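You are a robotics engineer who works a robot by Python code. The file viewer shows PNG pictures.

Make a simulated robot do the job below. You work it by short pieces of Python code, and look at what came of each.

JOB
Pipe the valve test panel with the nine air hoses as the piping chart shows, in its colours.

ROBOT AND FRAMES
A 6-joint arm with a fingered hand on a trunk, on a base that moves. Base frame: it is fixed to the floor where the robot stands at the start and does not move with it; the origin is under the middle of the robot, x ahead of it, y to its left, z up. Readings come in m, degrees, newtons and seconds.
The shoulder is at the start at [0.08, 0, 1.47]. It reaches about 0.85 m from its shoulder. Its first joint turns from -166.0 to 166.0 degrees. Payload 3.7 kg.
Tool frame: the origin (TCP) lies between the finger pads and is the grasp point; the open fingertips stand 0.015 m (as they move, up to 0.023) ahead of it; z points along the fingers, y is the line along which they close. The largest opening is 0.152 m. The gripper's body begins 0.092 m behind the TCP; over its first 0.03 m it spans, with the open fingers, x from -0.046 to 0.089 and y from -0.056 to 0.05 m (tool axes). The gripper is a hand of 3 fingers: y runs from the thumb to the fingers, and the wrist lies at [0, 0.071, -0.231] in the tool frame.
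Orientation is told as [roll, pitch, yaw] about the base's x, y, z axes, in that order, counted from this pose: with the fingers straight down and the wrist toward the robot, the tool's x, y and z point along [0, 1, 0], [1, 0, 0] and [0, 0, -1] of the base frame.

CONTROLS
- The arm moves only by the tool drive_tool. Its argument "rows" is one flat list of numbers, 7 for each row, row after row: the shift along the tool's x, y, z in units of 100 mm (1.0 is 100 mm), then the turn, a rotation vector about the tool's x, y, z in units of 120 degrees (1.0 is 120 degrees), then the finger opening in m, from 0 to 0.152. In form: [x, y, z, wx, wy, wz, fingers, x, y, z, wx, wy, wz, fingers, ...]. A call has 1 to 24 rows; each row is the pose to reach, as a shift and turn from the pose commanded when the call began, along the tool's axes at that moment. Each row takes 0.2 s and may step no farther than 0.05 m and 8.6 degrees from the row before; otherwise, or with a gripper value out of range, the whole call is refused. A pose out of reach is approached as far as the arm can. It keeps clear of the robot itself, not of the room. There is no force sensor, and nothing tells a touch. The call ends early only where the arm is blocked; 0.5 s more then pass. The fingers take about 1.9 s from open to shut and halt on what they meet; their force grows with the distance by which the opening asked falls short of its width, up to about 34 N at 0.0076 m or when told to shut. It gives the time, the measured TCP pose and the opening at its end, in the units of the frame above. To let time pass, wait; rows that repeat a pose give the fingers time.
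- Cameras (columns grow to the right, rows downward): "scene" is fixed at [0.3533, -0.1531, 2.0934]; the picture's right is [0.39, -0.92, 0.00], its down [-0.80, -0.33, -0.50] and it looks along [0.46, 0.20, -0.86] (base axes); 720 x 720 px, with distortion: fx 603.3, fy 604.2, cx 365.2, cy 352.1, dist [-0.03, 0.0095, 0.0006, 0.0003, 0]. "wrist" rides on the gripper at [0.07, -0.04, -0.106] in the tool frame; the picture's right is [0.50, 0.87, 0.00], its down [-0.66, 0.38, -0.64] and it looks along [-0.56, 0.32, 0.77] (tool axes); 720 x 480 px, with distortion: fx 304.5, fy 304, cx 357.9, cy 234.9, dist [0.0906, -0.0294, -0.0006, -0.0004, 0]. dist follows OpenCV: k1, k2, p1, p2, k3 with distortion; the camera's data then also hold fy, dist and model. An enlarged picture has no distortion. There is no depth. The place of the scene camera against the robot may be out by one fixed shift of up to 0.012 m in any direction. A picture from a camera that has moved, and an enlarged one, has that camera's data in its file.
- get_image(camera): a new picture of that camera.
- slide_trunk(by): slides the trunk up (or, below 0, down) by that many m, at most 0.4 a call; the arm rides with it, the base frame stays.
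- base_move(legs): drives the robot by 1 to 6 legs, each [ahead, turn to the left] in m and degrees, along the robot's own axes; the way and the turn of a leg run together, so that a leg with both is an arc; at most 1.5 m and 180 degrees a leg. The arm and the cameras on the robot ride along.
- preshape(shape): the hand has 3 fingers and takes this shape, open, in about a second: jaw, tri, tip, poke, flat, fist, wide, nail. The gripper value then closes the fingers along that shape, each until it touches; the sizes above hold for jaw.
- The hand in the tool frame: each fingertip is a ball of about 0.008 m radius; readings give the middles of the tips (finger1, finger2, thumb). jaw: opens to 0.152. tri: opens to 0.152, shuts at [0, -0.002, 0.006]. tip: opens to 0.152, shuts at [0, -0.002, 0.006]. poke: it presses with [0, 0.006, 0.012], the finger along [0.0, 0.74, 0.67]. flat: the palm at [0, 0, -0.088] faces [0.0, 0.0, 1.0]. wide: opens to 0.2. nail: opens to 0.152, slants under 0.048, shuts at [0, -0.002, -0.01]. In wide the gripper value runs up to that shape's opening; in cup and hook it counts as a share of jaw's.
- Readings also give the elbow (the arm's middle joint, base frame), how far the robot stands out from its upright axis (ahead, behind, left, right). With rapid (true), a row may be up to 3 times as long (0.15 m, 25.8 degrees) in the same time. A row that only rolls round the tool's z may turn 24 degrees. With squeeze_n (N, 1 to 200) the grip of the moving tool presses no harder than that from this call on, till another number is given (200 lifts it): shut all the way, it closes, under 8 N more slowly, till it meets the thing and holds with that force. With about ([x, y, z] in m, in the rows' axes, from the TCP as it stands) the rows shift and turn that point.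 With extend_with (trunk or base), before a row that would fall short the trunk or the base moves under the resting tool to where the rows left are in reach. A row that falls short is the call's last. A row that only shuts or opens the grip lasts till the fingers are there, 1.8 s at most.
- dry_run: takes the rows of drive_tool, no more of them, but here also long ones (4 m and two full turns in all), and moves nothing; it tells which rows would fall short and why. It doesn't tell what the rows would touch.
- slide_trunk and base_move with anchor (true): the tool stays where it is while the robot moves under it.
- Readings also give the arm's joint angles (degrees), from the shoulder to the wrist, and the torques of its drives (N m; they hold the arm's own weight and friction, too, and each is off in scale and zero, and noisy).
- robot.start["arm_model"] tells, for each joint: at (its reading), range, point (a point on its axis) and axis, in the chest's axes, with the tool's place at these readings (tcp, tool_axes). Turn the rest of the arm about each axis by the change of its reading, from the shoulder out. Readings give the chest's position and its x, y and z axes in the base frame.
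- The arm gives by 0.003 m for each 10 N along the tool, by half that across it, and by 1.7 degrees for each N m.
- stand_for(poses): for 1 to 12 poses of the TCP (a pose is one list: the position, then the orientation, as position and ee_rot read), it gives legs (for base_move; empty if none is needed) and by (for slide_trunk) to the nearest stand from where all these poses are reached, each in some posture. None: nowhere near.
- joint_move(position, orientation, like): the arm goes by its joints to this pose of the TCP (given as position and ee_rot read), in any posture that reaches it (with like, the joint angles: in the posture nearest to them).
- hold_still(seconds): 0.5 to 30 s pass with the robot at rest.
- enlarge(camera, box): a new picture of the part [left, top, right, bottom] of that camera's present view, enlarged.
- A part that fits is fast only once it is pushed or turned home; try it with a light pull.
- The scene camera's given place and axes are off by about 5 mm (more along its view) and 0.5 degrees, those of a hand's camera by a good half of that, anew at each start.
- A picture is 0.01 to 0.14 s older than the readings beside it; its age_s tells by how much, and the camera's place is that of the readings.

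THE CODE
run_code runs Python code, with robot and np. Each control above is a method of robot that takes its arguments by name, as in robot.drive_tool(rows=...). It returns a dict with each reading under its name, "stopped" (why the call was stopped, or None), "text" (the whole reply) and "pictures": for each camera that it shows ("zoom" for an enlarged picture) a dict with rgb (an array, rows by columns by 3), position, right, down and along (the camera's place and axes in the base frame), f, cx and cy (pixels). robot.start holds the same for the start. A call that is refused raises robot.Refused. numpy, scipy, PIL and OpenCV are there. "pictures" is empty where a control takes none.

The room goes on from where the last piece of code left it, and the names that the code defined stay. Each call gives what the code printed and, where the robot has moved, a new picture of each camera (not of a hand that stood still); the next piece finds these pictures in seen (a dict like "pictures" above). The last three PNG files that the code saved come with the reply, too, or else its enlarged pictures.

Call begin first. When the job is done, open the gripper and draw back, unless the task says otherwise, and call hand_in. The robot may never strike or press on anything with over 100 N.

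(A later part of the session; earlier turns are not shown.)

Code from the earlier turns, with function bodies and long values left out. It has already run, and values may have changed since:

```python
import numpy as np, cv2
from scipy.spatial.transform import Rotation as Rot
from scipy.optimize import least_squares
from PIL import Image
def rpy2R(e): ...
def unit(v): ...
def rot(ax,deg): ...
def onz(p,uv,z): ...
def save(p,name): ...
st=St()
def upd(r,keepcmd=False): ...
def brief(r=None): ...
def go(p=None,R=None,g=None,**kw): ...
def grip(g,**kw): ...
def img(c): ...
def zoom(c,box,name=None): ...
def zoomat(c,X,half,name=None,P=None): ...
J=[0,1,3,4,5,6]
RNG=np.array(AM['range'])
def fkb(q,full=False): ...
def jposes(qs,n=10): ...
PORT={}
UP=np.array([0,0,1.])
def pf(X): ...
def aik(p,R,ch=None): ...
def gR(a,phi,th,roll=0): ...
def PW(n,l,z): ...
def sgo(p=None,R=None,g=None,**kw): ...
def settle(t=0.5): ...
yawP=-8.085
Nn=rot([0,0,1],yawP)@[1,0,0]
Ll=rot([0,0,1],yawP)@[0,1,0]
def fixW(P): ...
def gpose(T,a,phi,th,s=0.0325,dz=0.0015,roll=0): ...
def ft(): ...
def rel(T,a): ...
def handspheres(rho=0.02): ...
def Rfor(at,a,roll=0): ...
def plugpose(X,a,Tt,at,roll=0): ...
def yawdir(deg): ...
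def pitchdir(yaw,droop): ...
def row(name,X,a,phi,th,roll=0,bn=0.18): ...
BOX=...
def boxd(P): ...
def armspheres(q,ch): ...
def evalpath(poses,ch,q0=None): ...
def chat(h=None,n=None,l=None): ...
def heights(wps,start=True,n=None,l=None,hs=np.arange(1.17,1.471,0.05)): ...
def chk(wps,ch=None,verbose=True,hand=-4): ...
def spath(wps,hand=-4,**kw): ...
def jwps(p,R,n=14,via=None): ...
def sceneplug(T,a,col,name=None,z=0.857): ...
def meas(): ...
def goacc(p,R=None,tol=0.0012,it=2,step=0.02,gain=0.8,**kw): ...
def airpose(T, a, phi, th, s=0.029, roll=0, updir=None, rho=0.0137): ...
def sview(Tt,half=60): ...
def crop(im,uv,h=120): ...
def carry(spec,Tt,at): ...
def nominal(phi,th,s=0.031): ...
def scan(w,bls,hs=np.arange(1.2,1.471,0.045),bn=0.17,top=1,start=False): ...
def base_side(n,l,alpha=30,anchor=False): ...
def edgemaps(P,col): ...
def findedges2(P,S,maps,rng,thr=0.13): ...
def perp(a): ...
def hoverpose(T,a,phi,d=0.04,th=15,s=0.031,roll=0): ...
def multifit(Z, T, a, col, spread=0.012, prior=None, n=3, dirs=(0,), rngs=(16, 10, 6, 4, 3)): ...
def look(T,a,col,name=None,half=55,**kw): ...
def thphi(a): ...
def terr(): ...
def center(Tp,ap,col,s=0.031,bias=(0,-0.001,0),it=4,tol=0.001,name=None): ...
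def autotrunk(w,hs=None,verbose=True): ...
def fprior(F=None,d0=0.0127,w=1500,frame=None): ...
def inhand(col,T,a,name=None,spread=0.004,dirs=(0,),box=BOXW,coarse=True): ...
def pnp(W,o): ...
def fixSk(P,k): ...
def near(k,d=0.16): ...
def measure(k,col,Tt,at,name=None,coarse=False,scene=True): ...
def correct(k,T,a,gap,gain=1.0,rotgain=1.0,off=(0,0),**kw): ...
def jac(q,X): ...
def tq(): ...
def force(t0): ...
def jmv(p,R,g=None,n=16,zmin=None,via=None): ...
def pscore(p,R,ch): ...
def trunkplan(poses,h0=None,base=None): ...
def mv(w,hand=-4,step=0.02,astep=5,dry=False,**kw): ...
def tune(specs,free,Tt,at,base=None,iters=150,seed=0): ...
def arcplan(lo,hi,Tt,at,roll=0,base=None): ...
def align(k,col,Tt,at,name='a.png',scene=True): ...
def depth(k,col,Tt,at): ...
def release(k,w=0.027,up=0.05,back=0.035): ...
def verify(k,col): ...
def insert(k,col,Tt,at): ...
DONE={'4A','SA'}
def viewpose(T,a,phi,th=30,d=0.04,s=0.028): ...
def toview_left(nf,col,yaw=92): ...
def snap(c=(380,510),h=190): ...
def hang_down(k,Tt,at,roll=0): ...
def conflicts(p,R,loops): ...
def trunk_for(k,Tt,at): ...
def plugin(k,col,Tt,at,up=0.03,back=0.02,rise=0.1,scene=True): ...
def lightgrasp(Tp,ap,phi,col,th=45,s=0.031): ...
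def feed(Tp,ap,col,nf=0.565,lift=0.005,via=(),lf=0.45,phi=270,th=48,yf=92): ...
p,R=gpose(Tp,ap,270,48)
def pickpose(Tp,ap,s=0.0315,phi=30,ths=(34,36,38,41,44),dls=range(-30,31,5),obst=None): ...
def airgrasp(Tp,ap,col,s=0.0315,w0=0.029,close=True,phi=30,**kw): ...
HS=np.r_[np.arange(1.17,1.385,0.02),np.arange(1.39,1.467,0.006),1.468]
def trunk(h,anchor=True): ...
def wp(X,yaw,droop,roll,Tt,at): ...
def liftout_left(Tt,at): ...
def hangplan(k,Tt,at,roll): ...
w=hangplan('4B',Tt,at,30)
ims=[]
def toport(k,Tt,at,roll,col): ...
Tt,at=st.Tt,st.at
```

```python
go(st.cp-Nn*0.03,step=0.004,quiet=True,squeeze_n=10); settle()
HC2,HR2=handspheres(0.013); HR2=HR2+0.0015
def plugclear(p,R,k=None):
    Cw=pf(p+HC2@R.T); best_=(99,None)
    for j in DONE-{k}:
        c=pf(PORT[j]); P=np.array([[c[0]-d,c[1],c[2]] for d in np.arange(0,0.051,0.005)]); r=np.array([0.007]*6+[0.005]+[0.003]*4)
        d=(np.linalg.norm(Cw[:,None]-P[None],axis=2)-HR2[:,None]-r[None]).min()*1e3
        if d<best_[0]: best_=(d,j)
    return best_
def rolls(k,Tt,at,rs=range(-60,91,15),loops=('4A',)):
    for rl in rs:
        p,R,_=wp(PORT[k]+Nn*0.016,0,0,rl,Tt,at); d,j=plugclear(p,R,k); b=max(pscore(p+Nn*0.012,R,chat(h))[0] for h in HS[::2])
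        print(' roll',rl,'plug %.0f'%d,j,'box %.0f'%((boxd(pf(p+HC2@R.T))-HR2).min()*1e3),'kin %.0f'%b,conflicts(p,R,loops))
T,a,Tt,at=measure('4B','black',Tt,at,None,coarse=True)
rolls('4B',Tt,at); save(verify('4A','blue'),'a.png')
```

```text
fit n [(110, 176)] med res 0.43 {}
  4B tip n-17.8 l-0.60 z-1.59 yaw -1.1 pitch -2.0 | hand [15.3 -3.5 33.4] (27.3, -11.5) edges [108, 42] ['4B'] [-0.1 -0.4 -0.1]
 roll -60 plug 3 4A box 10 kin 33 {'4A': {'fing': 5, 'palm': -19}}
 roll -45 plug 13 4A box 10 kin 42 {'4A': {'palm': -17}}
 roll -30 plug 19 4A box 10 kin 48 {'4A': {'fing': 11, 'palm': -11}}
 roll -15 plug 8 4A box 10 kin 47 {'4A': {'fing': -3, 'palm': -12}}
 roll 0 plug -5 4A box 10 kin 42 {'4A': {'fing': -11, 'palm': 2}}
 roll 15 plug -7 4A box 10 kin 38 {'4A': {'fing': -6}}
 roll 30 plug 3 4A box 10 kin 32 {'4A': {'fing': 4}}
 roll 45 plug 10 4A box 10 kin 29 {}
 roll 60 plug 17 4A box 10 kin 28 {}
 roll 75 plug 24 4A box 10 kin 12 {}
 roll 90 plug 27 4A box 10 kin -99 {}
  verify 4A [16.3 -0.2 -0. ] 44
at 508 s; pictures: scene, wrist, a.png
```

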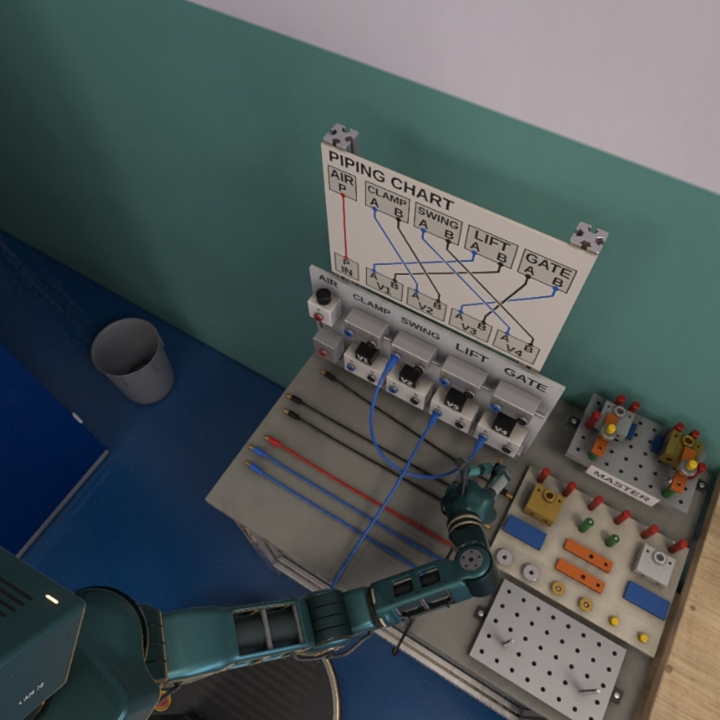

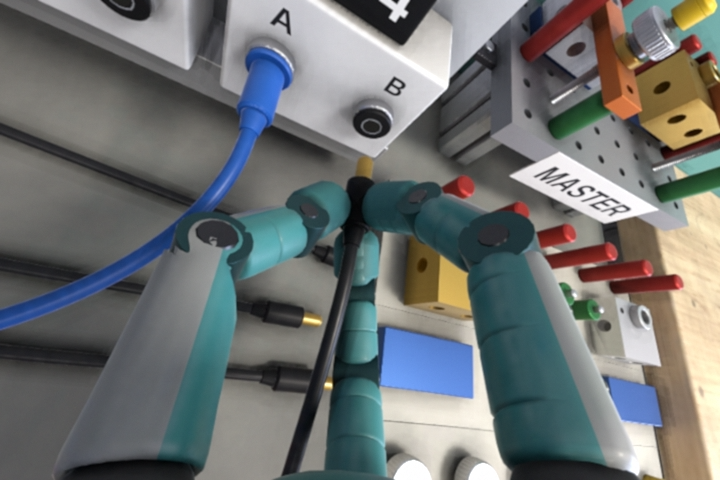

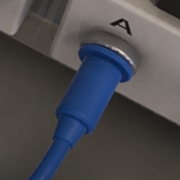

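```python
mv([wp(PORT['4B']-Nn*0.03,0,0,55,Tt,at)],step=0.01,astep=4,hand=8); settle()
plugin('4B','black',Tt,at)
```

```text
trunk for 4B 1.17 21 [ 44.  55.   0.  46.  84. -86.  48.]
fit n [(114, 181)] med res 0.50 {}
  4B tip n-30.0 l2.02 z1.90 yaw 0.4 pitch 2.4 | hand [16.1 -3.9 33.1] (29.7, -13.3) edges [114, 39] ['3B', '4B'] [-0.8  0.3 -0.1]
  4B tip n-12.5 l0.11 z0.28 yaw -0.0 pitch -1.4 | hand [15.7 -3.8 33. ] (28.0, -12.7) edges [111, 34] ['3B', '4B'] [-0.5  0.3 -1. ]
  4B tip n-5.7 l0.39 z-0.26 yaw 0.1 pitch 0.0 | hand [15.8 -3.9 33. ] (28.2, -13.0) edges [111, 35] ['3B', '4B'] [-1.6 -0.5 -0.8]
  cmd:arm/force 7.0:5.3/3N 12.0:8.9/6N 18.0:11.9/12N 20.5:15.2/11N 23.0:15.6/14N 11.1:13.6/-7N SEATED
  verify 4B [17.  -0.5 -0. ] 11
at 532 s; pictures: scene, wrist, a.png, b.png
```

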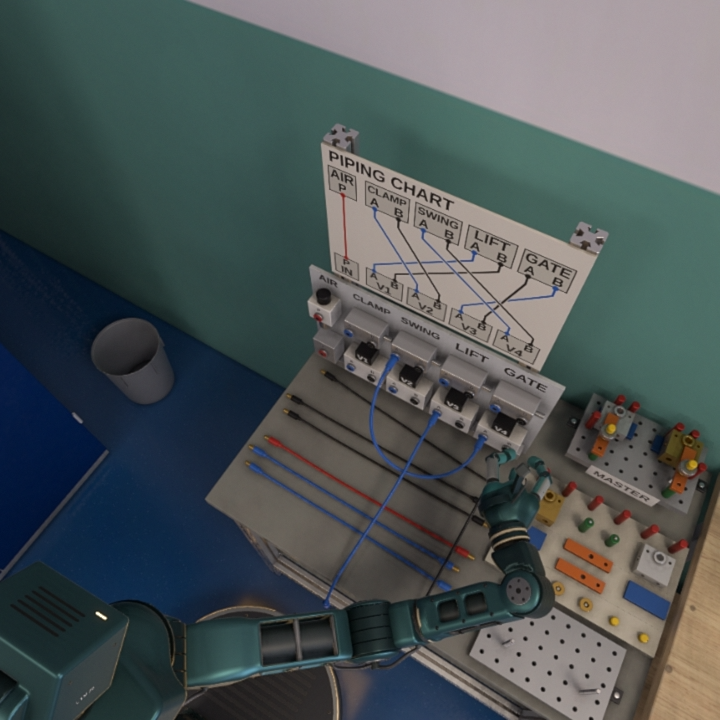

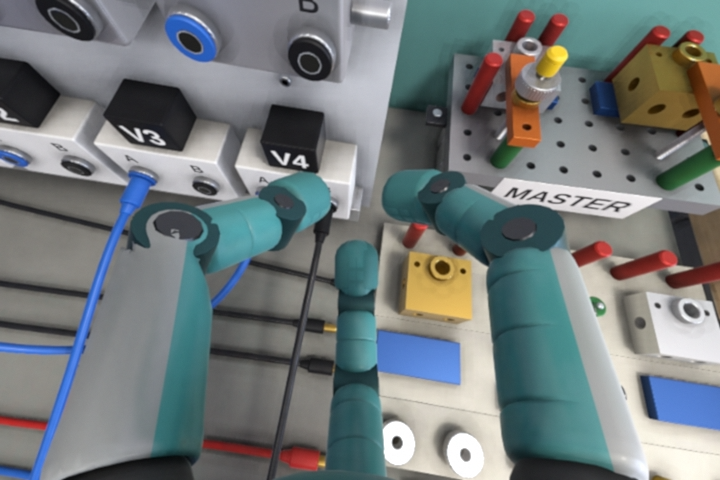

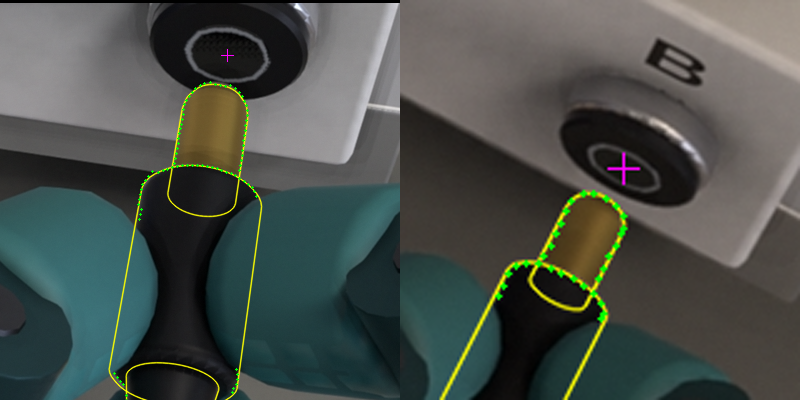

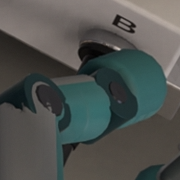

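```python
def homeleft():
    T=pf(st.cp)
    mv([(PW(min(T[0],0.8),T[1],max(T[2],1.16)),None,0.028)],step=0.03)
    mv([(PW(0.72,max(T[1],0.1),1.17),gR(yawdir(5),30,12),None),(PW(0.66,0.28,1.08),gR(yawdir(25),30,12),None)],step=0.035,astep=7); trunk(1.468)
def to270(Tp,ap,th=45):
    p,R=gpose(Tp,ap,270,th); w,e=jmv(PW(0.66,0.37,0.99),R,0.026); mv(w,step=0.04,astep=8); mv([(p+UP*0.06+Ll*0.03,R,None)],step=0.03)
homeleft(); save(np.hstack([verify('4B','black'),verify('3A','blue'),verify('4A','blue')]),'c.png')
Tp,ap=PW(0.763,0.352,0.857),Ll
to270(Tp,ap)
feed(Tp,ap,'black',via=[(0.758,0.42,0.868,92),(0.73,0.445,0.89,95),(0.60,0.452,0.89,98)],lift=0.015,yf=98,nf=0.56,lf=0.456,th=45)
```

```text
verify 4B [14.2 -0.6 -0. ] 44
  verify 3A [15.9 -0.6 -0. ] 41
  verify 4A [16.2 -0.5 -0. ] 43
jmv {'m': 21.7, 'jump': 2.9, 'hand': 105.0, 'arm': 207.0, 'q': [5.0, 19.0, 0.0, 67.0, 85.0, -93.0, 85.0], 'q5': 86.4} z [1.07 1.03 1.   0.99 0.98 0.99] n [0.67 0.68 0.69 0.68 0.67 0.66]
fit n [(122, 171)] med res 0.21 {}
plug [0.7658 0.353  0.8562] yaw 90.0 droop -0.5
down 0.0 [ 8.4  9.5 32.9] F [-0.7 -0.8  0.1]
shut ('rho', array([17.9, 15.5,  6.1]), 'z', array([6.4, 7. , 6.9]), 'w', 0.0046, 'h', array([ 9.5,  9.9, 19.3])) F [-0.7 -0.1 -2.6]
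mv: clear -98 cap -33.2 []
Traceback (most recent call last):
  File "code98", line 11, in <module>
    feed(Tp,ap,'black',via=[(0.758,0.42,0.868,92),(0.73,0.445,0.89,95),(0.60,0.452,0.89,98)],lift=0.015,yf=98,nf=0.56,lf=0.456,th=45)
    ~~~~^^^^^^^^^^^^^^^^^^^^^^^^^^^^^^^^^^^^^^^^^^^^^^^^^^^^^^^^^^^^^^^^^^^^^^^^^^^^^^^^^^^^^^^^^^^^^^^^^^^^^^^^^^^^^^^^^^^^^^^^^^^^^
  File "code88", line 21, in feed
    mv([wp(PW(n_,l_,z_),yw,0,0,Tt,at)],hand=-12,step=0.012,astep=3); print('  ',n_,l_,ft()[:6])
    ~~^^^^^^^^^^^^^^^^^^^^^^^^^^^^^^^^^^^^^^^^^^^^^^^^^^^^^^^^^^^^^
RuntimeError: no route
at 560 s; pictures: scene, wrist, c.png, a.png
```

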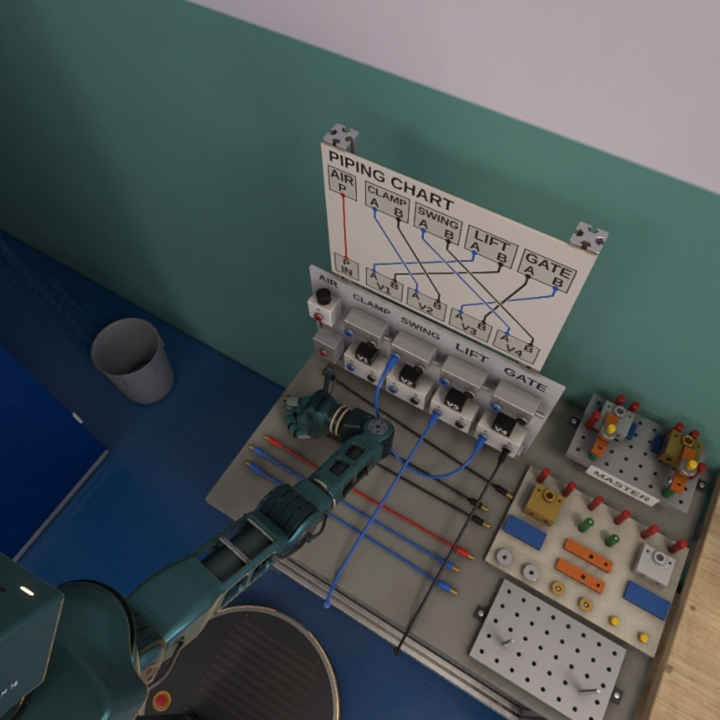

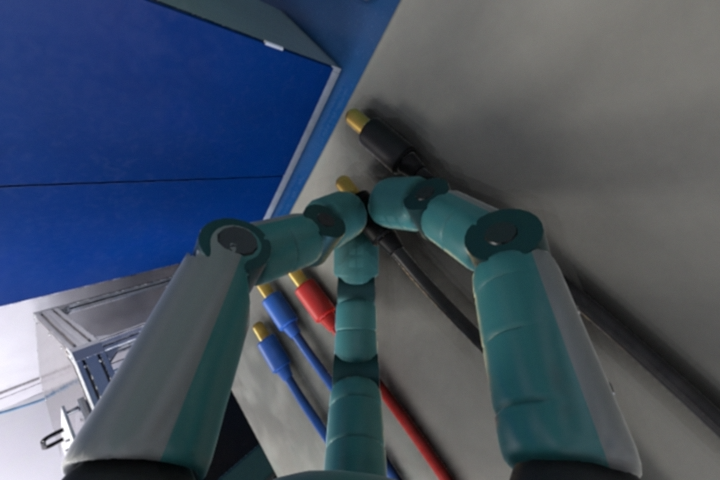

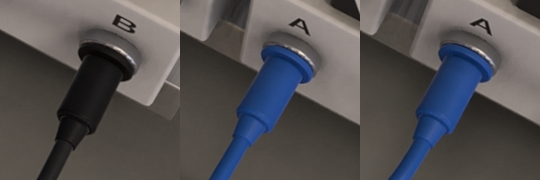

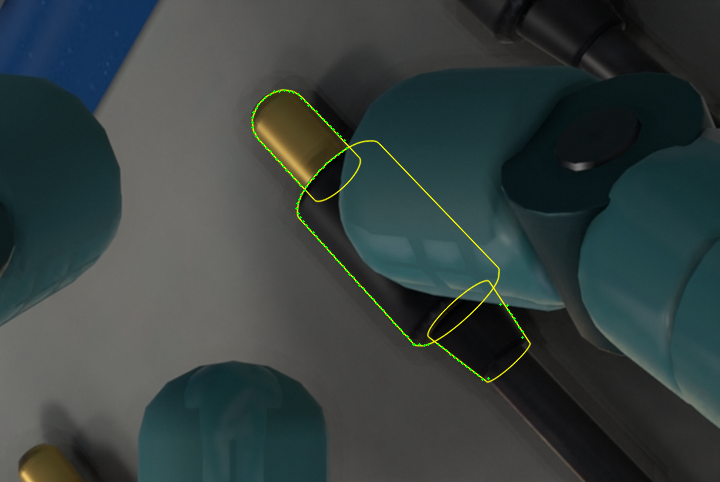

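```python
def wp(X,yaw,droop,roll,Tt,at):
    ph=thphi(at)[1]; ref=-90 if (-150<ph<-55) else 30
    return plugpose(X,pitchdir(yaw,droop),Tt,at,roll+(ph-ref))+(None,)
def feed_rest(Tt,at,via,nf,lf,lift,yf):
    for n_,l_,z_,yw in list(via)+[(nf,lf,0.855+lift,yf)]:
        mv([wp(PW(n_,l_,z_),yw,0,0,Tt,at)],hand=-12,step=0.012,astep=3)
        if st.w<0.002: raise RuntimeError('plug slipped')
    print(ft()[:6])
    mv([wp(PW(nf,lf-0.002,0.843),yf,12,0,Tt,at)],hand=-12,step=0.006,astep=3); grip(0.034,quiet=True); settle(1.0)
    mv([(st.cp+UP*0.05+Ll*0.02,None,None)],hand=-12)
Tt=st.cR.T@(PW(0.7658,0.353,0.865)-st.cp); at=st.cR.T@Ll
feed_rest(Tt,at,[(0.758,0.42,0.868,92),(0.73,0.445,0.89,95),(0.60,0.452,0.89,98)],0.56,0.456,0.015,98)
Tp,ap=toview_left(0.56,'black',yaw=108)
```

```text
('rho', array([13.9, 12.6,  5. ]), 'z', array([6.6, 6.6, 5. ]), 'w', 0.004)
jmv {'m': 2.9, 'jump': 3.4, 'hand': 20.0, 'arm': 173.0, 'q': [-28.0, 24.0, 0.0, 55.0, 11.0, -112.0, -26.0], 'q5': 82.3} z [0.9  0.88 0.87 0.87 0.87 0.87] n [0.57 0.58 0.59 0.58 0.57 0.54]
fit lost
Traceback (most recent call last):
  File "code99", line 14, in <module>
    Tp,ap=toview_left(0.56,'black',yaw=108)
          ~~~~~~~~~~~^^^^^^^^^^^^^^^^^^^^^^
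  File "code78", line 8, in toview_left
    return look(Tg,ag,col,'a.png',spread=0.02,dirs=(-12,0,12))
  File "code48", line 23, in look
    T,a=multifit(Z,T,a,col,**kw); b=pf(a); print('plug',pf(T),'yaw %.1f droop %.1f'%(np.degrees(np.arctan2(b[1],b[0])),-np.degrees(np.arcsin(a[2]))))
        ~~~~~~~~^^^^^^^^^^^^^^^^
  File "code48", line 20, in multifit
    T,a,D=fitplug([Z],best[1],best[2],col,rngs=rngs,prior=prior); return T,a
          ~~~~~~~^^^^^^^^^^^^^^^^^^^^^^^^^^^^^^^^^^^^^^^^^^^^^^^
UnboundLocalError: cannot access local variable 's' where it is not associated with a value
at 584 s; pictures: scene, wrist, 1305_zoom.png
```

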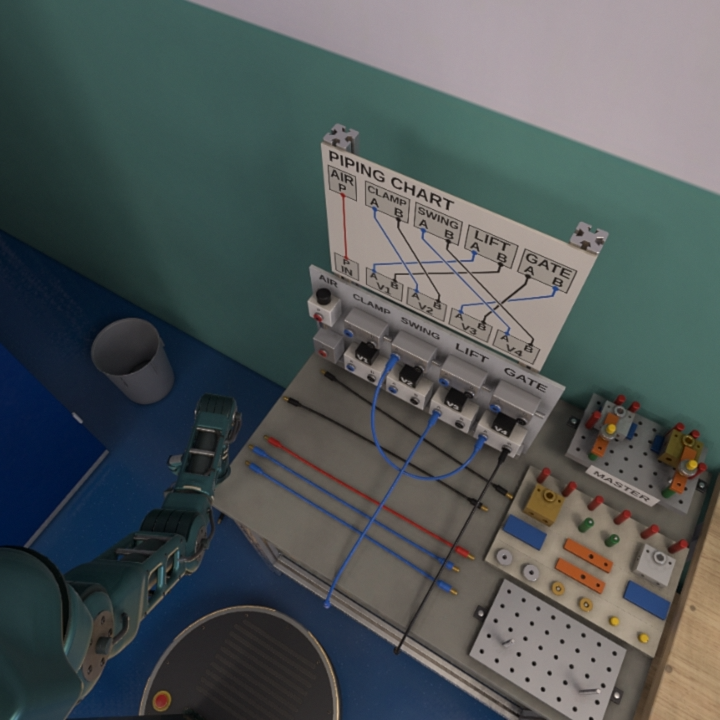

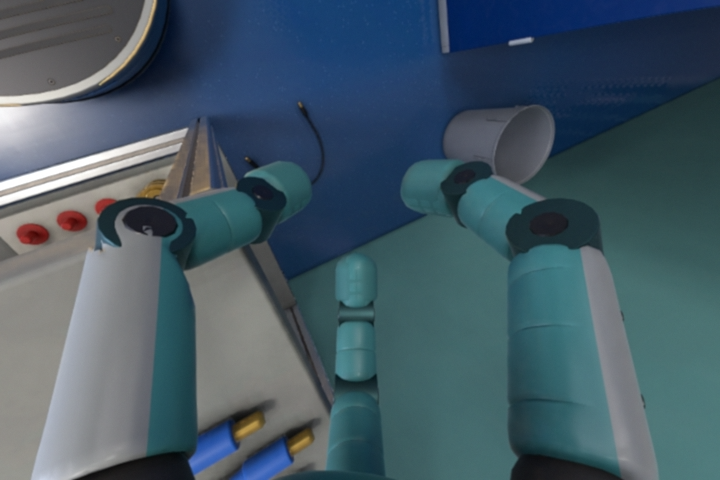

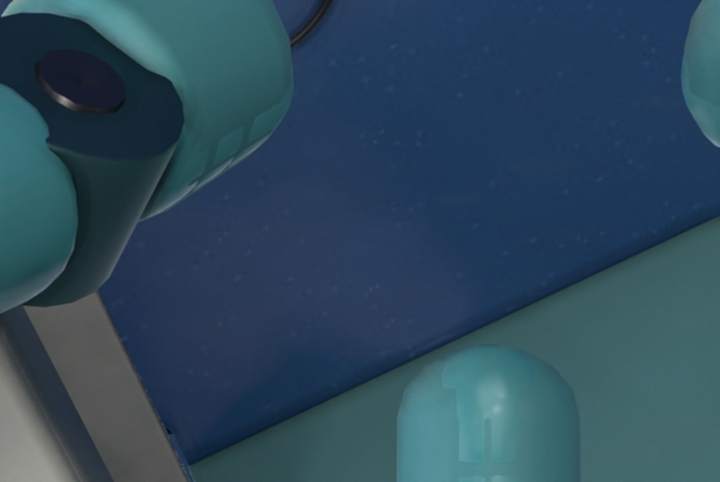

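```python
import inspect
print(DONE)
names=[k for k,v in globals().items() if callable(v) and getattr(v,'__module__',None) in ('__main__',None,'builtins') ]
print(names)
print(st.p, pf(st.p), st.q, st.w)
print({k:v for k,v in st.r.items() if k not in ('pictures','text')})
print(BOX)
```

```text
{'4A', '3A', '4B', 'SA'}
['save', 'rpy2R', 'R2rpy', 'unit', 'rot', 'camR', 'camK', 'ray', 'proj', 'onplane', 'onz', 'tri', 'St', 'upd', 'brief', 'mkrows', 'relrows', 'path', 'go', 'grip', 'img', 'zoom', 'zoomat', 'fk', 'chest', 'ik', 'fkb', 'jposes', 'jgo', 'm', 'toolcam', 'ft', 'pf', 'Ry_', 'Rz_', 'aik', 'gR', 'PW', 'best', 'base_to', 'chk', 'spath', 'sgo', 'settle', 'frame', 'parts', 'mpts', 'toW', 'cscore', 'samples', 'spts', 'findedges', 'fitplug', 'overlay', 'ortho', 'findport', 'inview', 'montage', 'seeports', 'addview', 'applyd', 'nres', 'ba', 'fixW', 'fixS', 'intool', 'toolfromcam', 'dump', 'pinchpt', 'gpose', 'inhand', 'locate', 'rel', 'tipuv', 'rod', 'handspheres', 'dens', 'clear', 'inspose', 'Rfor', 'plugpose', 'yawdir', 'pitchdir', 'row', 'boxd', 'armspheres', 'evalpath', 'chat', 'heights', 'jwps', 'trunk', 'sceneplug', 'meas', 'goacc', 'lightgrasp', 'airpose', 'sview', 'crop', 'carry', 'nominal', 'scan', 'base_side', 'edgemaps', 'findedges2', 'perp', 'hoverpose', 'multifit', 'look', 'thphi', 'center', 'terr', 'autotrunk', 'fprior', 'pnp', 'fixSk', 'near', 'measure', 'correct', 'jac', 'tq', 'force', 'mv', 'jmv', 'viewpose', 'airgrasp', 'wp', 'arcplan', 'pscore', 'trunkplan', 'tune', 'align', 'depth', 'insert', 'release', 'verify', 'feed', 'toview_left', 'liftout_left', 'snap', 'hang_down', 'conflicts', 'trunk_for', 'plugin', 'pickpose', 'hangplan', 'toport', 'plugclear', 'rolls', 'homeleft', 'to270', 'feed_rest']
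[0.5962 0.3454 0.8631] [0.5417 0.4258 0.8631] [ -25.7   22.4    0.    56.9   10.3 -112.3  -28.4] 0.044
{'stopped': None, 'clock': 583.7, 'position': [0.5962, 0.3454, 0.8631], 'ee_rot': [25.0, -13.4, 36.7], 'grip_width': 0.044, 'shape': 'tri', 'fingertips': [[0.0264, 0.015, 0.0058], [-0.0274, 0.0148, 0.0062], [0.0004, -0.0314, 0.0056]], 'joint angles': [-25.7, 22.4, 0.0, 56.9, 10.3, -112.3, -28.4], 'joint torques': [0.24, 10.85, -0.3, 3.62, 0.31, -0.59, -0.08], 'elbow': [0.4314, 0.1995, 1.1668], 'trunk travel left (down, up)': [-0.829, 0.011], 'robot x, y, heading': [0.2019, 0.1542, -6.9], 'stands out': [0.513, 0.268, 0.304, 0.304], 'chest position': [0.2005, 0.1547, 1.4676], 'chest axes': [[0.993, -0.1179, 0.0], [0.1179, 0.993, 0.0003], [0.0, -0.0003, 1.0]]}
[((0.512, -0.62, 0.7), (1.1, 0.379, 0.85)), ((0.8965, -0.145, 0.918), (0.97, 0.345, 0.975)), ((0.8965, -0.145, 1.06), (0.97, 0.35, 1.115)), ((0.905, -0.11, 0.975), (0.97, 0.24, 1.005)), ((0.905, 0.3, 1.0), (0.97, 0.34, 1.14)), ((0.94, -0.16, 0.85), (1.05, 0.36, 1.55)), ((0.7, -0.6, 0.85), (0.95, -0.175, 0.87)), ((0.7, -0.6, 0.85), (0.95, -0.174, 0.87)), ((0.5, -0.6, 0.85), (0.69, -0.2, 0.87)), ((0.5, -0.6, 0.85), (0.69, -0.198, 0.87))]
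at 584 s; pictures: none, as the robot has not moved
```

```python
import os
print(os.getcwd(), sorted(os.listdir('.'))[:200])
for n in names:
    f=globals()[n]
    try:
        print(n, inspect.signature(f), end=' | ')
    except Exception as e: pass
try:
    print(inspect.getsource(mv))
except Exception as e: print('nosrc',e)
a=img('wrist'); b=img('scene')
save(a['rgb'],'a.png'); save(b['rgb'],'b.png')
```

```text
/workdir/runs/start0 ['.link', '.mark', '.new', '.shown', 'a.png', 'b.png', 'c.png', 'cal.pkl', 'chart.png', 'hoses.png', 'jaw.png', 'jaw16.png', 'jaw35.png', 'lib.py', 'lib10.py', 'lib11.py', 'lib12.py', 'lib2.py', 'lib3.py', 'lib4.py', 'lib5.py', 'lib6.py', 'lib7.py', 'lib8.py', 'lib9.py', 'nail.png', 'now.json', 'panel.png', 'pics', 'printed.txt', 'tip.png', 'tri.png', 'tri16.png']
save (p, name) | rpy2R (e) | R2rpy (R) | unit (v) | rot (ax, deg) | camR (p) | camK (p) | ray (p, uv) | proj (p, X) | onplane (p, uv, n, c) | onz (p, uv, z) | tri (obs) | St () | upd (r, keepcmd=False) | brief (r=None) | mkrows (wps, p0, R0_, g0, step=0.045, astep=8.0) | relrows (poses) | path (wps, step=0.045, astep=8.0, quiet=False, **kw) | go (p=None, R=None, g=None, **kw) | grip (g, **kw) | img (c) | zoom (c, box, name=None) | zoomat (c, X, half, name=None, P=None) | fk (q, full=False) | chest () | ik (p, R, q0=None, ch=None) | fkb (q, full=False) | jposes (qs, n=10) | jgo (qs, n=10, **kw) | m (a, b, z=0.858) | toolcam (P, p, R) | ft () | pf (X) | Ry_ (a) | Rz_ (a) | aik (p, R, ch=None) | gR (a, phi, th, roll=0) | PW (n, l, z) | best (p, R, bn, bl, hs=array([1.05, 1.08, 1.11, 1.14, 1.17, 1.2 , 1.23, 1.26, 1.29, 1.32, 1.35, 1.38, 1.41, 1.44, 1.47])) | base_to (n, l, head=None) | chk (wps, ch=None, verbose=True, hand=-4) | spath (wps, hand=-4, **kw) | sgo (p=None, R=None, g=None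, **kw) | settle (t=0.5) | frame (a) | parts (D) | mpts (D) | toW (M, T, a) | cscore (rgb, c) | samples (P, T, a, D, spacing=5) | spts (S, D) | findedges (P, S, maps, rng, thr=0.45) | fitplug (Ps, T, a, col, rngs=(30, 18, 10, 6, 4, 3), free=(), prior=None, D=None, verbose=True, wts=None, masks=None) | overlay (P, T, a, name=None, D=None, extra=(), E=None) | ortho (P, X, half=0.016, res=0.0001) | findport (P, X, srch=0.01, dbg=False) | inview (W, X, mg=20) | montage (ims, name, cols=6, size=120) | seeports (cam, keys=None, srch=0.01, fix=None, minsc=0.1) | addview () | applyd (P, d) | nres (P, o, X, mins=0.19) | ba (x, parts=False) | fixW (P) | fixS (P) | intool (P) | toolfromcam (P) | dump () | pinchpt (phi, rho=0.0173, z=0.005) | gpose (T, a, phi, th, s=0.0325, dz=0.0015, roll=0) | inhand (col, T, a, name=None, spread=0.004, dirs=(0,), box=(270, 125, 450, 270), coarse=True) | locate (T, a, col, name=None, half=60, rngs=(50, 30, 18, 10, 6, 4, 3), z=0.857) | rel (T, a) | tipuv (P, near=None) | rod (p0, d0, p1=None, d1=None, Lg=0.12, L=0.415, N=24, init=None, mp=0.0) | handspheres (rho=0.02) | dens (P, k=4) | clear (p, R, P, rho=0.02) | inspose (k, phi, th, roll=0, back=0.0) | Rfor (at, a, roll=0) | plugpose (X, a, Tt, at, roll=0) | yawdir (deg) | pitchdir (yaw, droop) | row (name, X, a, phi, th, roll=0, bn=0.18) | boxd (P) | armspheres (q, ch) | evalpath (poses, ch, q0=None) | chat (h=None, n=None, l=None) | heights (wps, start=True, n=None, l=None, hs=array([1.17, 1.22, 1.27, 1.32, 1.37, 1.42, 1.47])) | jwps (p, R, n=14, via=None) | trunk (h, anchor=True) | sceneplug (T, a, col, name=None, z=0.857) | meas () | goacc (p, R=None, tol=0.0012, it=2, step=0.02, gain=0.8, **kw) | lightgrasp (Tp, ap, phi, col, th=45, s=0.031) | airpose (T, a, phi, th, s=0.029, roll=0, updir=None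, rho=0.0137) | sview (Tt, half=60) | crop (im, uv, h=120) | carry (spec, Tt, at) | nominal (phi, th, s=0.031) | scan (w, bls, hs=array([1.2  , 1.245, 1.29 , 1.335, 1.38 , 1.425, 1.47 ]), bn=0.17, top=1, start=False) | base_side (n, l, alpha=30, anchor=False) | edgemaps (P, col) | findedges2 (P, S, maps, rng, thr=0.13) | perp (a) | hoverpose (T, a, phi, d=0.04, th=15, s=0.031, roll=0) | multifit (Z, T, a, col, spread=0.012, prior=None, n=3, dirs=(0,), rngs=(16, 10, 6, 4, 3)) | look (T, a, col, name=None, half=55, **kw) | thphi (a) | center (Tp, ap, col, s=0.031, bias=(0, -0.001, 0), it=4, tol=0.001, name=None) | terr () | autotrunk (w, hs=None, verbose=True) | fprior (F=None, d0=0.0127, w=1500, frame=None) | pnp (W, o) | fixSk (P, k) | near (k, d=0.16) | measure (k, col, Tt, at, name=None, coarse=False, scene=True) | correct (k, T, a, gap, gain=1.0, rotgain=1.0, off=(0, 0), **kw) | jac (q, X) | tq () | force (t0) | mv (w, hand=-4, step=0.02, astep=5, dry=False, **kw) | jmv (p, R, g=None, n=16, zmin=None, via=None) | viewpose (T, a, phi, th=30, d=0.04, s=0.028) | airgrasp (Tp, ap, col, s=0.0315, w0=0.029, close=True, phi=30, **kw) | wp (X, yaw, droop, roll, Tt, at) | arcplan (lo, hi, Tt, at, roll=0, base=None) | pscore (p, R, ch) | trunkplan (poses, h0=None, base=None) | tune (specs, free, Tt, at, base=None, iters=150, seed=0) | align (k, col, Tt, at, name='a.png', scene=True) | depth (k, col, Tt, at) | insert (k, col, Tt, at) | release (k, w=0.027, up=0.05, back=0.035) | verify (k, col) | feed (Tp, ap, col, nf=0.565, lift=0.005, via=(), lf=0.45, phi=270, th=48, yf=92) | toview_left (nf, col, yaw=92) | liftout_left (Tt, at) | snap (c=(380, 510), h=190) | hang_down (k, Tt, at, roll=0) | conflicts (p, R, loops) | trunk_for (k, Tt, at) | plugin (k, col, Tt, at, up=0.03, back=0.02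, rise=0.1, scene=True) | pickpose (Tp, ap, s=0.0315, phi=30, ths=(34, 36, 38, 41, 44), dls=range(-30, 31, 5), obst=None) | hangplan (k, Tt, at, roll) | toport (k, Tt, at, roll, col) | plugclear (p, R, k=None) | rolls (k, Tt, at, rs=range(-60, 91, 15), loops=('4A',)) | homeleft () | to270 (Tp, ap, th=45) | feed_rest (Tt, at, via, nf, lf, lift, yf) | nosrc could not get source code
at 584 s; pictures: a.png, b.png
```

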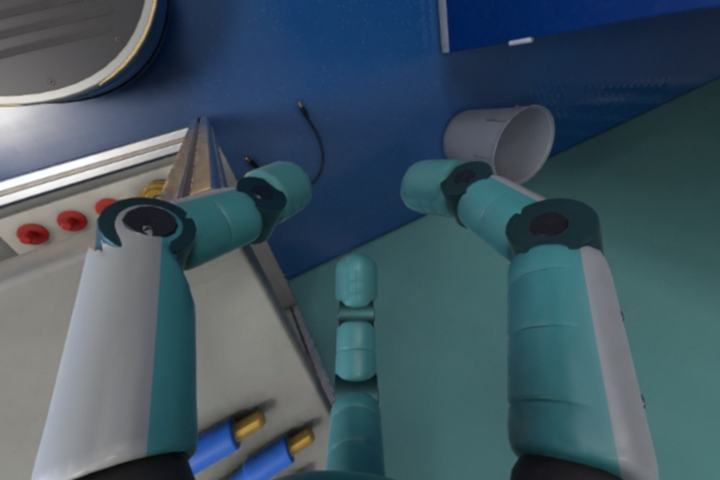

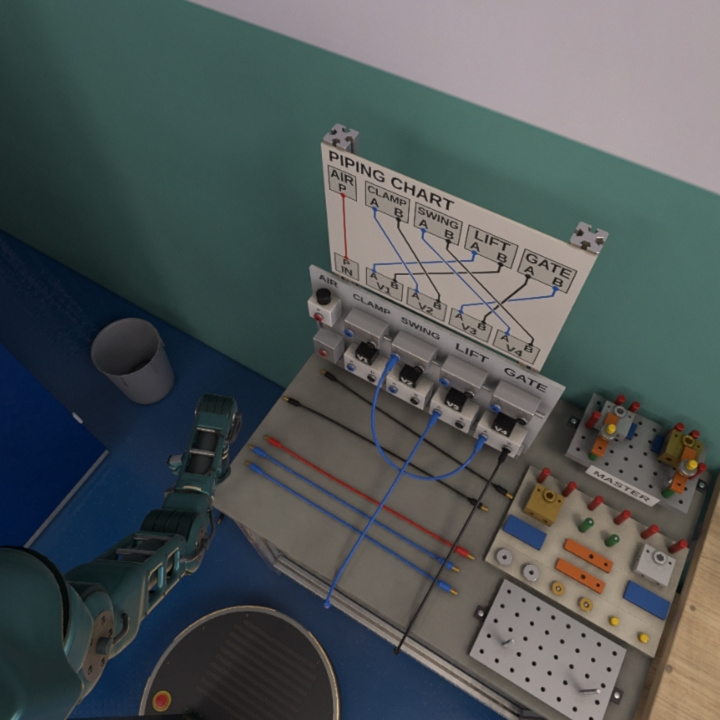

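```python
import sys
W=fixW(img('wrist'))
for uv in [(301,104),(249,160),(322,165),(200,120),(470,175),(448,52),(288,278)]:
    print(uv, pf(onz(W,uv,0.007)))
Z=zoom('wrist',(150,70,390,230),'a.png')
import shutil
save(np.hstack([cv2.resize(np.array(Image.open(f).convert('RGB')),(600,400)) for f in ('nail.png','tri.png')]),'b.png')
print(pf(np.array(st.r['chest position'])))
```

```text
(301, 104) [0.5772 0.6233 0.007 ]
(249, 160) [0.6759 0.4223 0.007 ]
(322, 165) [0.7651 0.627  0.007 ]
(200, 120) [0.5429 0.3517 0.007 ]
(470, 175) [1.0292 1.2139 0.007 ]
(448, 52) [0.5722 1.1491 0.007 ]
(288, 278) [1.1085 0.3771 0.007 ]
[0.1767 0.1814 1.4676]
at 584 s; pictures: a.png, b.png
```

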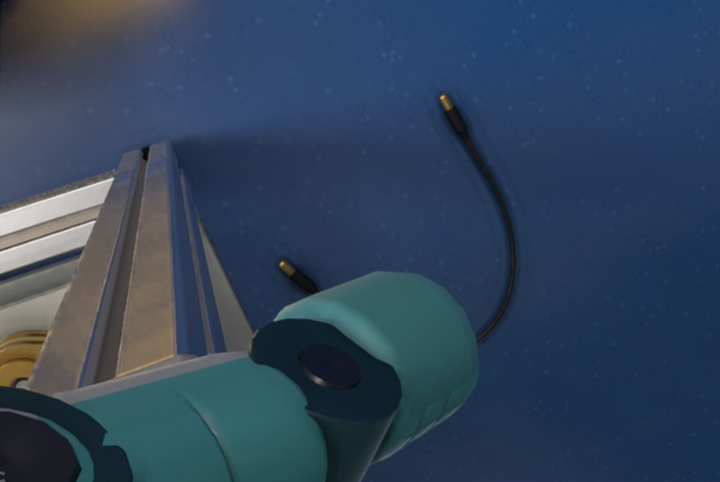

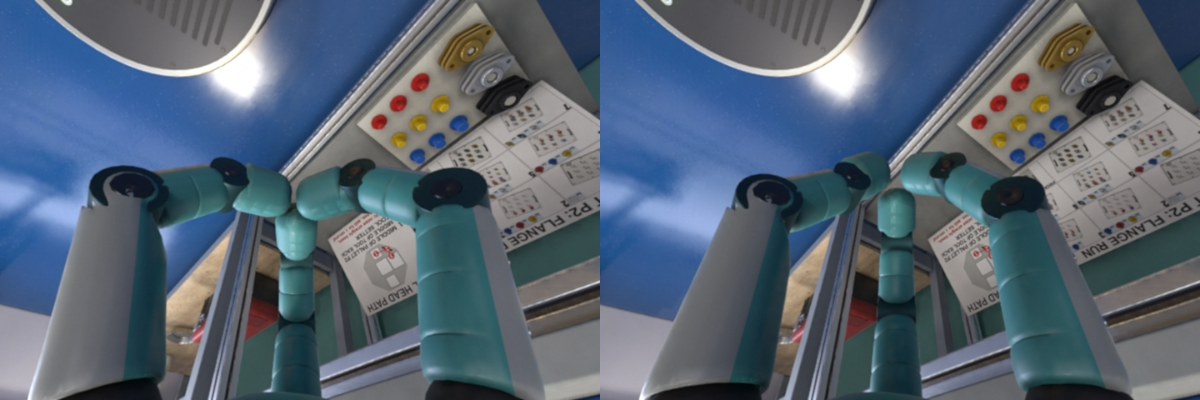

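```python
sgo(st.cp+UP*0.12+Ll*0.03,quiet=True)
def Rdown(yaw): return rpy2R([0,0,yawP+yaw])
R=Rdown(60)
p=PW(0.40,0.50,1.02)
print(aik(p,R))
mv([(p,R,0.10)],step=0.04,astep=8)
brief()
W=fixW(img('wrist'))
for uv in [(0,0),(360,0),(719,0),(0,479),(719,479)]: print(uv,pf(onz(W,uv,0)))
```

```text
chk {'m': np.float64(-21.5), 'jump': np.float64(4.7), 'hand': 27, 'arm': 206, 'q': array([ -29.,   23.,    0.,   82.,   16., -136.,  -17.]), 'q5': np.float64(116.0)}
Traceback (most recent call last):
  File "code108", line 1, in <module>
    sgo(st.cp+UP*0.12+Ll*0.03,quiet=True)
    ~~~^^^^^^^^^^^^^^^^^^^^^^^^^^^^^^^^^^
RuntimeError: path not feasible
at 584 s; pictures: none, as the robot has not moved
```

```python
print(pf(st.R[:,2]),pf(st.R[:,1]))
def Rout(yaw,tilt,spin=0):
    # fingers down, tilted outward by tilt toward heading yaw (panel frame), spun about the tool z
    d=yawdir(yaw); R=Rdown(yaw); R=rot(np.cross(-UP,d),tilt)@R
    return R@rot([0,0,1],spin)
R=Rout(45,40); p=PW(0.55,0.56,1.02)
print(pf(R[:,2]),aik(p,R))
w=[(st.cp+Ll*0.02+UP*0.01,None,None),(p,R,0.10)]
mv(w,dry=True)
```

```text
[-0.1486  0.4479 -0.8816] [0.6904 0.6853 0.2317]
Traceback (most recent call last):
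  File "code109", line 6, in <module>
    R=Rout(45,40); p=PW(0.55,0.56,1.02)
  File "code109", line 4, in Rout
    d=yawdir(yaw); R=Rdown(yaw); R=rot(np.cross(-UP,d),tilt)@R
                     ^^^^^
NameError: name 'Rdown' is not defined
at 584 s; pictures: none, as the robot has not moved
```

```python
def Rdown(yaw): return rpy2R([0,0,yawP+yaw])
R=Rout(45,45); p=PW(0.56,0.56,1.02)
print(pf(R[:,2]),aik(p,R))
w=[(st.cp+Ll*0.02+UP*0.002,None,None),(p,R,0.10)]
mv(w,dry=True)
print(pf(yawdir(45)))
```

```text
[ 0.5     0.5    -0.7071] [(array([ -51.7126,   14.9316,    0.    ,  101.7172,   -0.7633, -111.7107,    7.7193]), np.float64(3.289252599882005)), (array([ -51.7126,   14.9316,    0.    ,  101.7172,  179.2367,  111.7064, -172.2807]), np.float64(-56.70644482294621))]
mv: clear 19 cap 0.3 []
[0.7071 0.7071 0.    ]
at 584 s; pictures: none, as the robot has not moved
```

```python
R=Rout(45,60); p=PW(0.60,0.62,1.05)
w=[(st.cp+Ll*0.03+Nn*0.01,rot(np.cross(-UP,yawdir(45)),8)@st.cR,None),(p,R,0.12)]
mv(w,dry=True)
mv(w,step=0.04,astep=8); brief()
W=fixW(img('wrist'))
for uv in [(0,0),(360,0),(719,0),(0,479),(719,479)]: print(uv,pf(onz(W,uv,0)))
```

```text
mv: clear 19 cap 3.3 [(0, 16, 1.468, 3)]
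t 586.5 p [0.6792 0.5323 1.0517] rpy [0.9, -59.6, 36.3] w 0.1194 q [-53.7, 18.5, 0.0, 95.3, -3.0, -94.4, 9.4] stop None
(0, 0) [1.1266 0.5882 0.    ]
(360, 0) [1.9481 1.9219 0.    ]
(719, 0) [-2.8489 -5.573   0.    ]
(0, 479) [ 3.2786 -1.9879  0.    ]
(719, 479) [-0.4961  0.2694  0.    ]
at 587 s; pictures: scene, wrist
```

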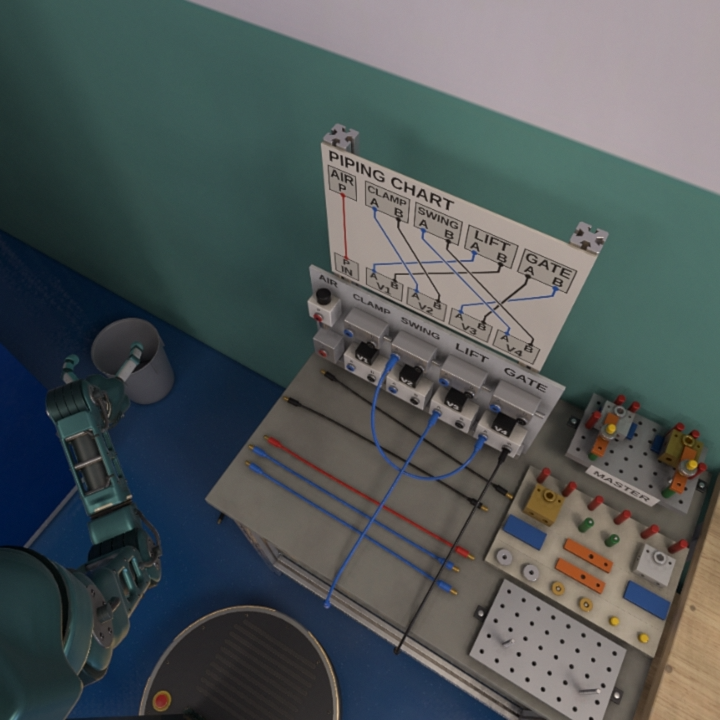

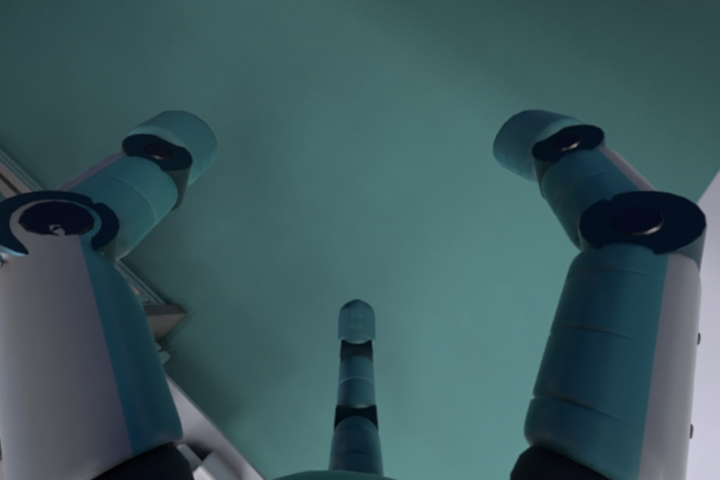

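```python
for s7 in (-120,120):
    q=np.array([-85,10,0,95,0,-100,s7]); p,R=fkb(q); print(pf(p),pf(R@np.array([-0.56,0.32,0.77])))
```

```text
[0.1966 0.5159 0.9461] [-0.9095  0.2068 -0.3726]
[0.3591 0.5054 0.9461] [ 0.3076 -0.8397 -0.4573]
at 587 s; pictures: none, as the robot has not moved
```

```python
CA=np.array([-0.56,0.32,0.77]); CPOS=np.array([0.07,-0.04,-0.106])
def lookq(dirn,pos,q0,wq=0.002):
    def f(x):
        q=np.zeros(7); q[J]=x; p,R=fkb(q)
        return np.r_[(pf(R@unit(CA))-unit(dirn))*2,(pf(p)-pos)*4,(x-np.array(q0)[J])*wq]
    s=least_squares(f,np.array(q0,float)[J],bounds=(RNG[J,0]+8,RNG[J,1]-8)); q=np.zeros(7); q[J]=s.x; p,R=fkb(q); print(q.round(),pf(p),pf(R@CA)); return q
q=lookq([-0.1,0.3,-0.95],[0.25,0.62,0.95],[-80,18,0,85,0,-95,-30])
poses=jposes([q],12)
print([pf(p).round(2) for p,R in poses])
spath([(p,R,0.15) for p,R in poses],step=0.05,astep=8.5)
W=fixW(img('wrist'))
for uv in [(0,0),(360,0),(719,0),(0,479),(360,479),(719,479)]: print(uv,pf(onz(W,uv,0)))
```

```text
[ -61.   19.    0.   57.   68. -107.   14.] [0.2484 0.6216 0.9458] [-0.0959  0.3045 -0.9523]
[array([0.57, 0.63, 1.02]), array([0.54, 0.64, 1.  ]), array([0.51, 0.64, 0.98]), array([0.47, 0.64, 0.96]), array([0.44, 0.65, 0.95]), array([0.41, 0.64, 0.94]), array([0.38, 0.64, 0.93]), array([0.35, 0.64, 0.93]), array([0.32, 0.63, 0.93]), array([0.29, 0.63, 0.93]), array([0.27, 0.63, 0.94]), array([0.25, 0.62, 0.95])]
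t 589.4 p [0.3333 0.5805 0.9509] rpy [54.8, 13.8, 27.0] w 0.1486 q [-60.6, 18.2, 0.0, 59.2, 68.6, -107.5, 15.3] stop None
  err [-0.0303  0.0532  5.086 ] mm 0.3 deg
(0, 0) [-1.207   0.4085  0.    ]
(360, 0) [-0.7037  1.5974  0.    ]
(719, 0) [0.254 3.612 0.   ]
(0, 479) [ 0.1398 -0.1905  0.    ]
(360, 479) [0.753  0.4724 0.    ]
(719, 479) [1.6116 1.4497 0.    ]
at 590 s; pictures: scene, wrist
```

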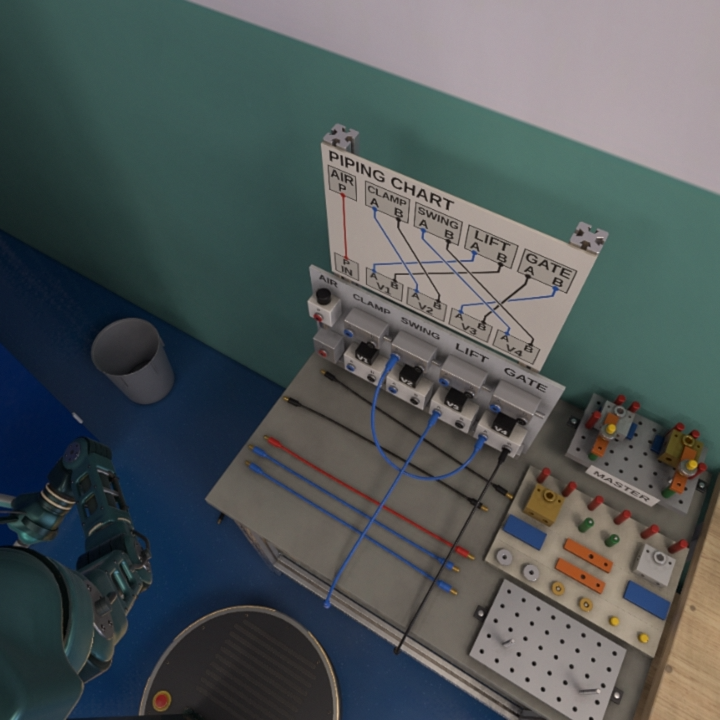

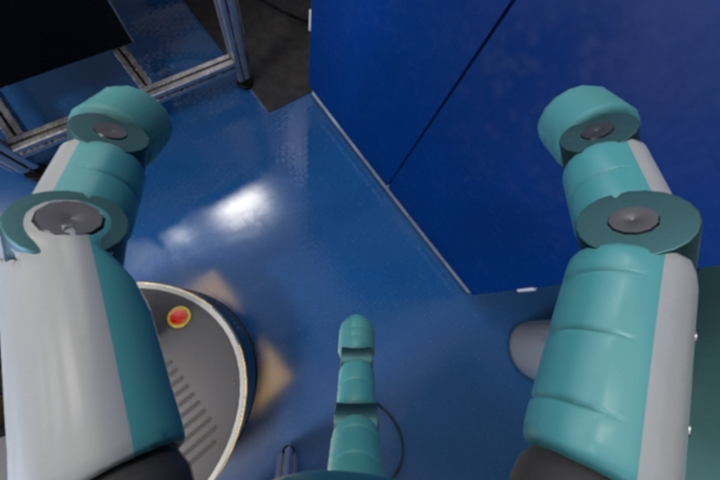

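```python
for nm,uv in [('cab corner front',(471,293)),('cab back',(311,93)),('trolley wheel',(245,88)),('trolley wheel2',(35,180)),('base edge',(256,380)),('base edge2',(225,300)),('leg',(288,447))]: print(nm,pf(onz(W,uv,0)))
print(st.r['stands out'])
```

```text
cab corner front [0.5807 1.1416 0.    ]
cab back [-0.424   1.1272  0.    ]
trolley wheel [-0.5581  0.9174  0.    ]
trolley wheel2 [-0.5507  0.2061  0.    ]
base edge [0.3392 0.3838 0.    ]
base edge2 [0.0803 0.4357 0.    ]
leg [0.5476 0.3596 0.    ]
[0.319, 0.268, 0.52, 0.304]
at 590 s; pictures: none, as the robot has not moved
```

```python
X=PW(0.62,0.625,0.01)
for bn in (0.10,0.15,0.2):
  for bl in (0.55,0.65):
    for yaw in (-90,90,-60,60):
        out=[]
        for h in (0.645,0.70,0.75):
            ch=chat(h,bn,bl)
            out.append([round(float(pscore(X+UP*dz,Rdown(yaw),(ch[0]+UP*1,ch[1]))[0] if 0 else (aik(X+UP*dz,Rdown(yaw),ch) or [(0,-99)])[0][1])) for dz in (0,0.06)])
        s=aik(X,Rdown(yaw),chat(0.70,bn,bl))
        print(bn,bl,yaw,out,s[0][0].round() if s else None)
```

```text
0.1 0.55 -90 [[32, 28], [-99, 35], [-99, -99]] None
0.1 0.55 90 [[-99, 20], [-99, -99], [-99, -99]] None
0.1 0.55 -60 [[-99, 16], [-99, -99], [-99, -99]] None
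0.1 0.55 60 [[-99, 14], [-99, -99], [-99, -99]] None
0.1 0.65 -90 [[20, 22], [-99, 26], [-99, -99]] None
0.1 0.65 90 [[30, 25], [-99, 34], [-99, -99]] None
0.1 0.65 -60 [[-99, 12], [-99, -99], [-99, -99]] None
0.1 0.65 60 [[-99, 14], [-99, -99], [-99, -99]] None
0.15 0.55 -90 [[35, 24], [25, 34], [-99, 34]] [  1.  28.   0.  27.  46. -64.  67.]
0.15 0.55 90 [[26, 13], [-99, 24], [-99, -99]] None
0.15 0.55 -60 [[23, 9], [-99, 21], [-99, -99]] None
0.15 0.55 60 [[20, 1], [-99, 18], [-99, -99]] None
0.15 0.65 -90 [[27, 15], [-99, 26], [-99, 25]] None
0.15 0.65 90 [[31, 20], [23, 30], [-99, 33]] [ -5.  30.   0.  25. -44. -67. -61.]
0.15 0.65 -60 [[18, 2], [-99, 17], [-99, -99]] None
0.15 0.65 60 [[20, 5], [-99, 18], [-99, -99]] None
0.2 0.55 -90 [[32, 21], [43, 31], [-99, 41]] [  1.  13.   0.  53.  42. -72.  75.]
0.2 0.55 90 [[19, 8], [33, 18], [-99, 30]] [-22.  21.   0.  41. -37. -82. -55.]
0.2 0.55 -60 [[16, 5], [31, 15], [-99, 28]] [ -0.  23.   0.  38.  35. -84.  51.]
0.2 0.55 60 [[8, -5], [-99, 7], [-99, 24]] None
0.2 0.65 -90 [[22, 11], [34, 21], [-99, 32]] [ 17.  17.   0.  48.  39. -81.  62.]
0.2 0.65 90 [[27, 16], [38, 26], [-99, 36]] [ -6.  14.   0.  52. -41. -77. -69.]
0.2 0.65 -60 [[10, -3], [27, 8], [-99, 23]] [ 15.  26.   0.  31.  28. -88.  38.]
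0.2 0.65 60 [[13, 1], [28, 12], [-99, 25]] [ -4.  23.   0.  37. -32. -87. -45.]
at 590 s; pictures: none, as the robot has not moved
```

```python
def bm(legs,anchor=False):
    r=robot.base_move(legs=[[float(x) for x in g] for g in legs],anchor=anchor); upd(r)
    print('base',pf(np.array(r['chest position'])),r['robot x, y, heading'],r['stopped'],'tcp',pf(st.p)); return r
bm([[-0.12,0]])
q=np.array([0,12,0,68,0,-105,0.]); print(pf(fkb(q)[0]))
poses=jposes([q],12); print([pf(p).round(2) for p,R in poses])
```

```text
base [0.0572 0.1791 1.4677] [0.0806, 0.1676, -6.9] None tcp [0.1285 0.6178 0.9499]
[0.4849 0.1877 0.82  ]
[array([0.17, 0.61, 0.93]), array([0.22, 0.59, 0.91]), array([0.26, 0.57, 0.9 ]), array([0.3 , 0.54, 0.88]), array([0.34, 0.51, 0.87]), array([0.38, 0.47, 0.85]), array([0.41, 0.43, 0.84]), array([0.44, 0.39, 0.84]), array([0.46, 0.34, 0.83]), array([0.47, 0.29, 0.82]), array([0.48, 0.24, 0.82]), array([0.48, 0.19, 0.82])]
at 592 s; pictures: scene, wrist
```

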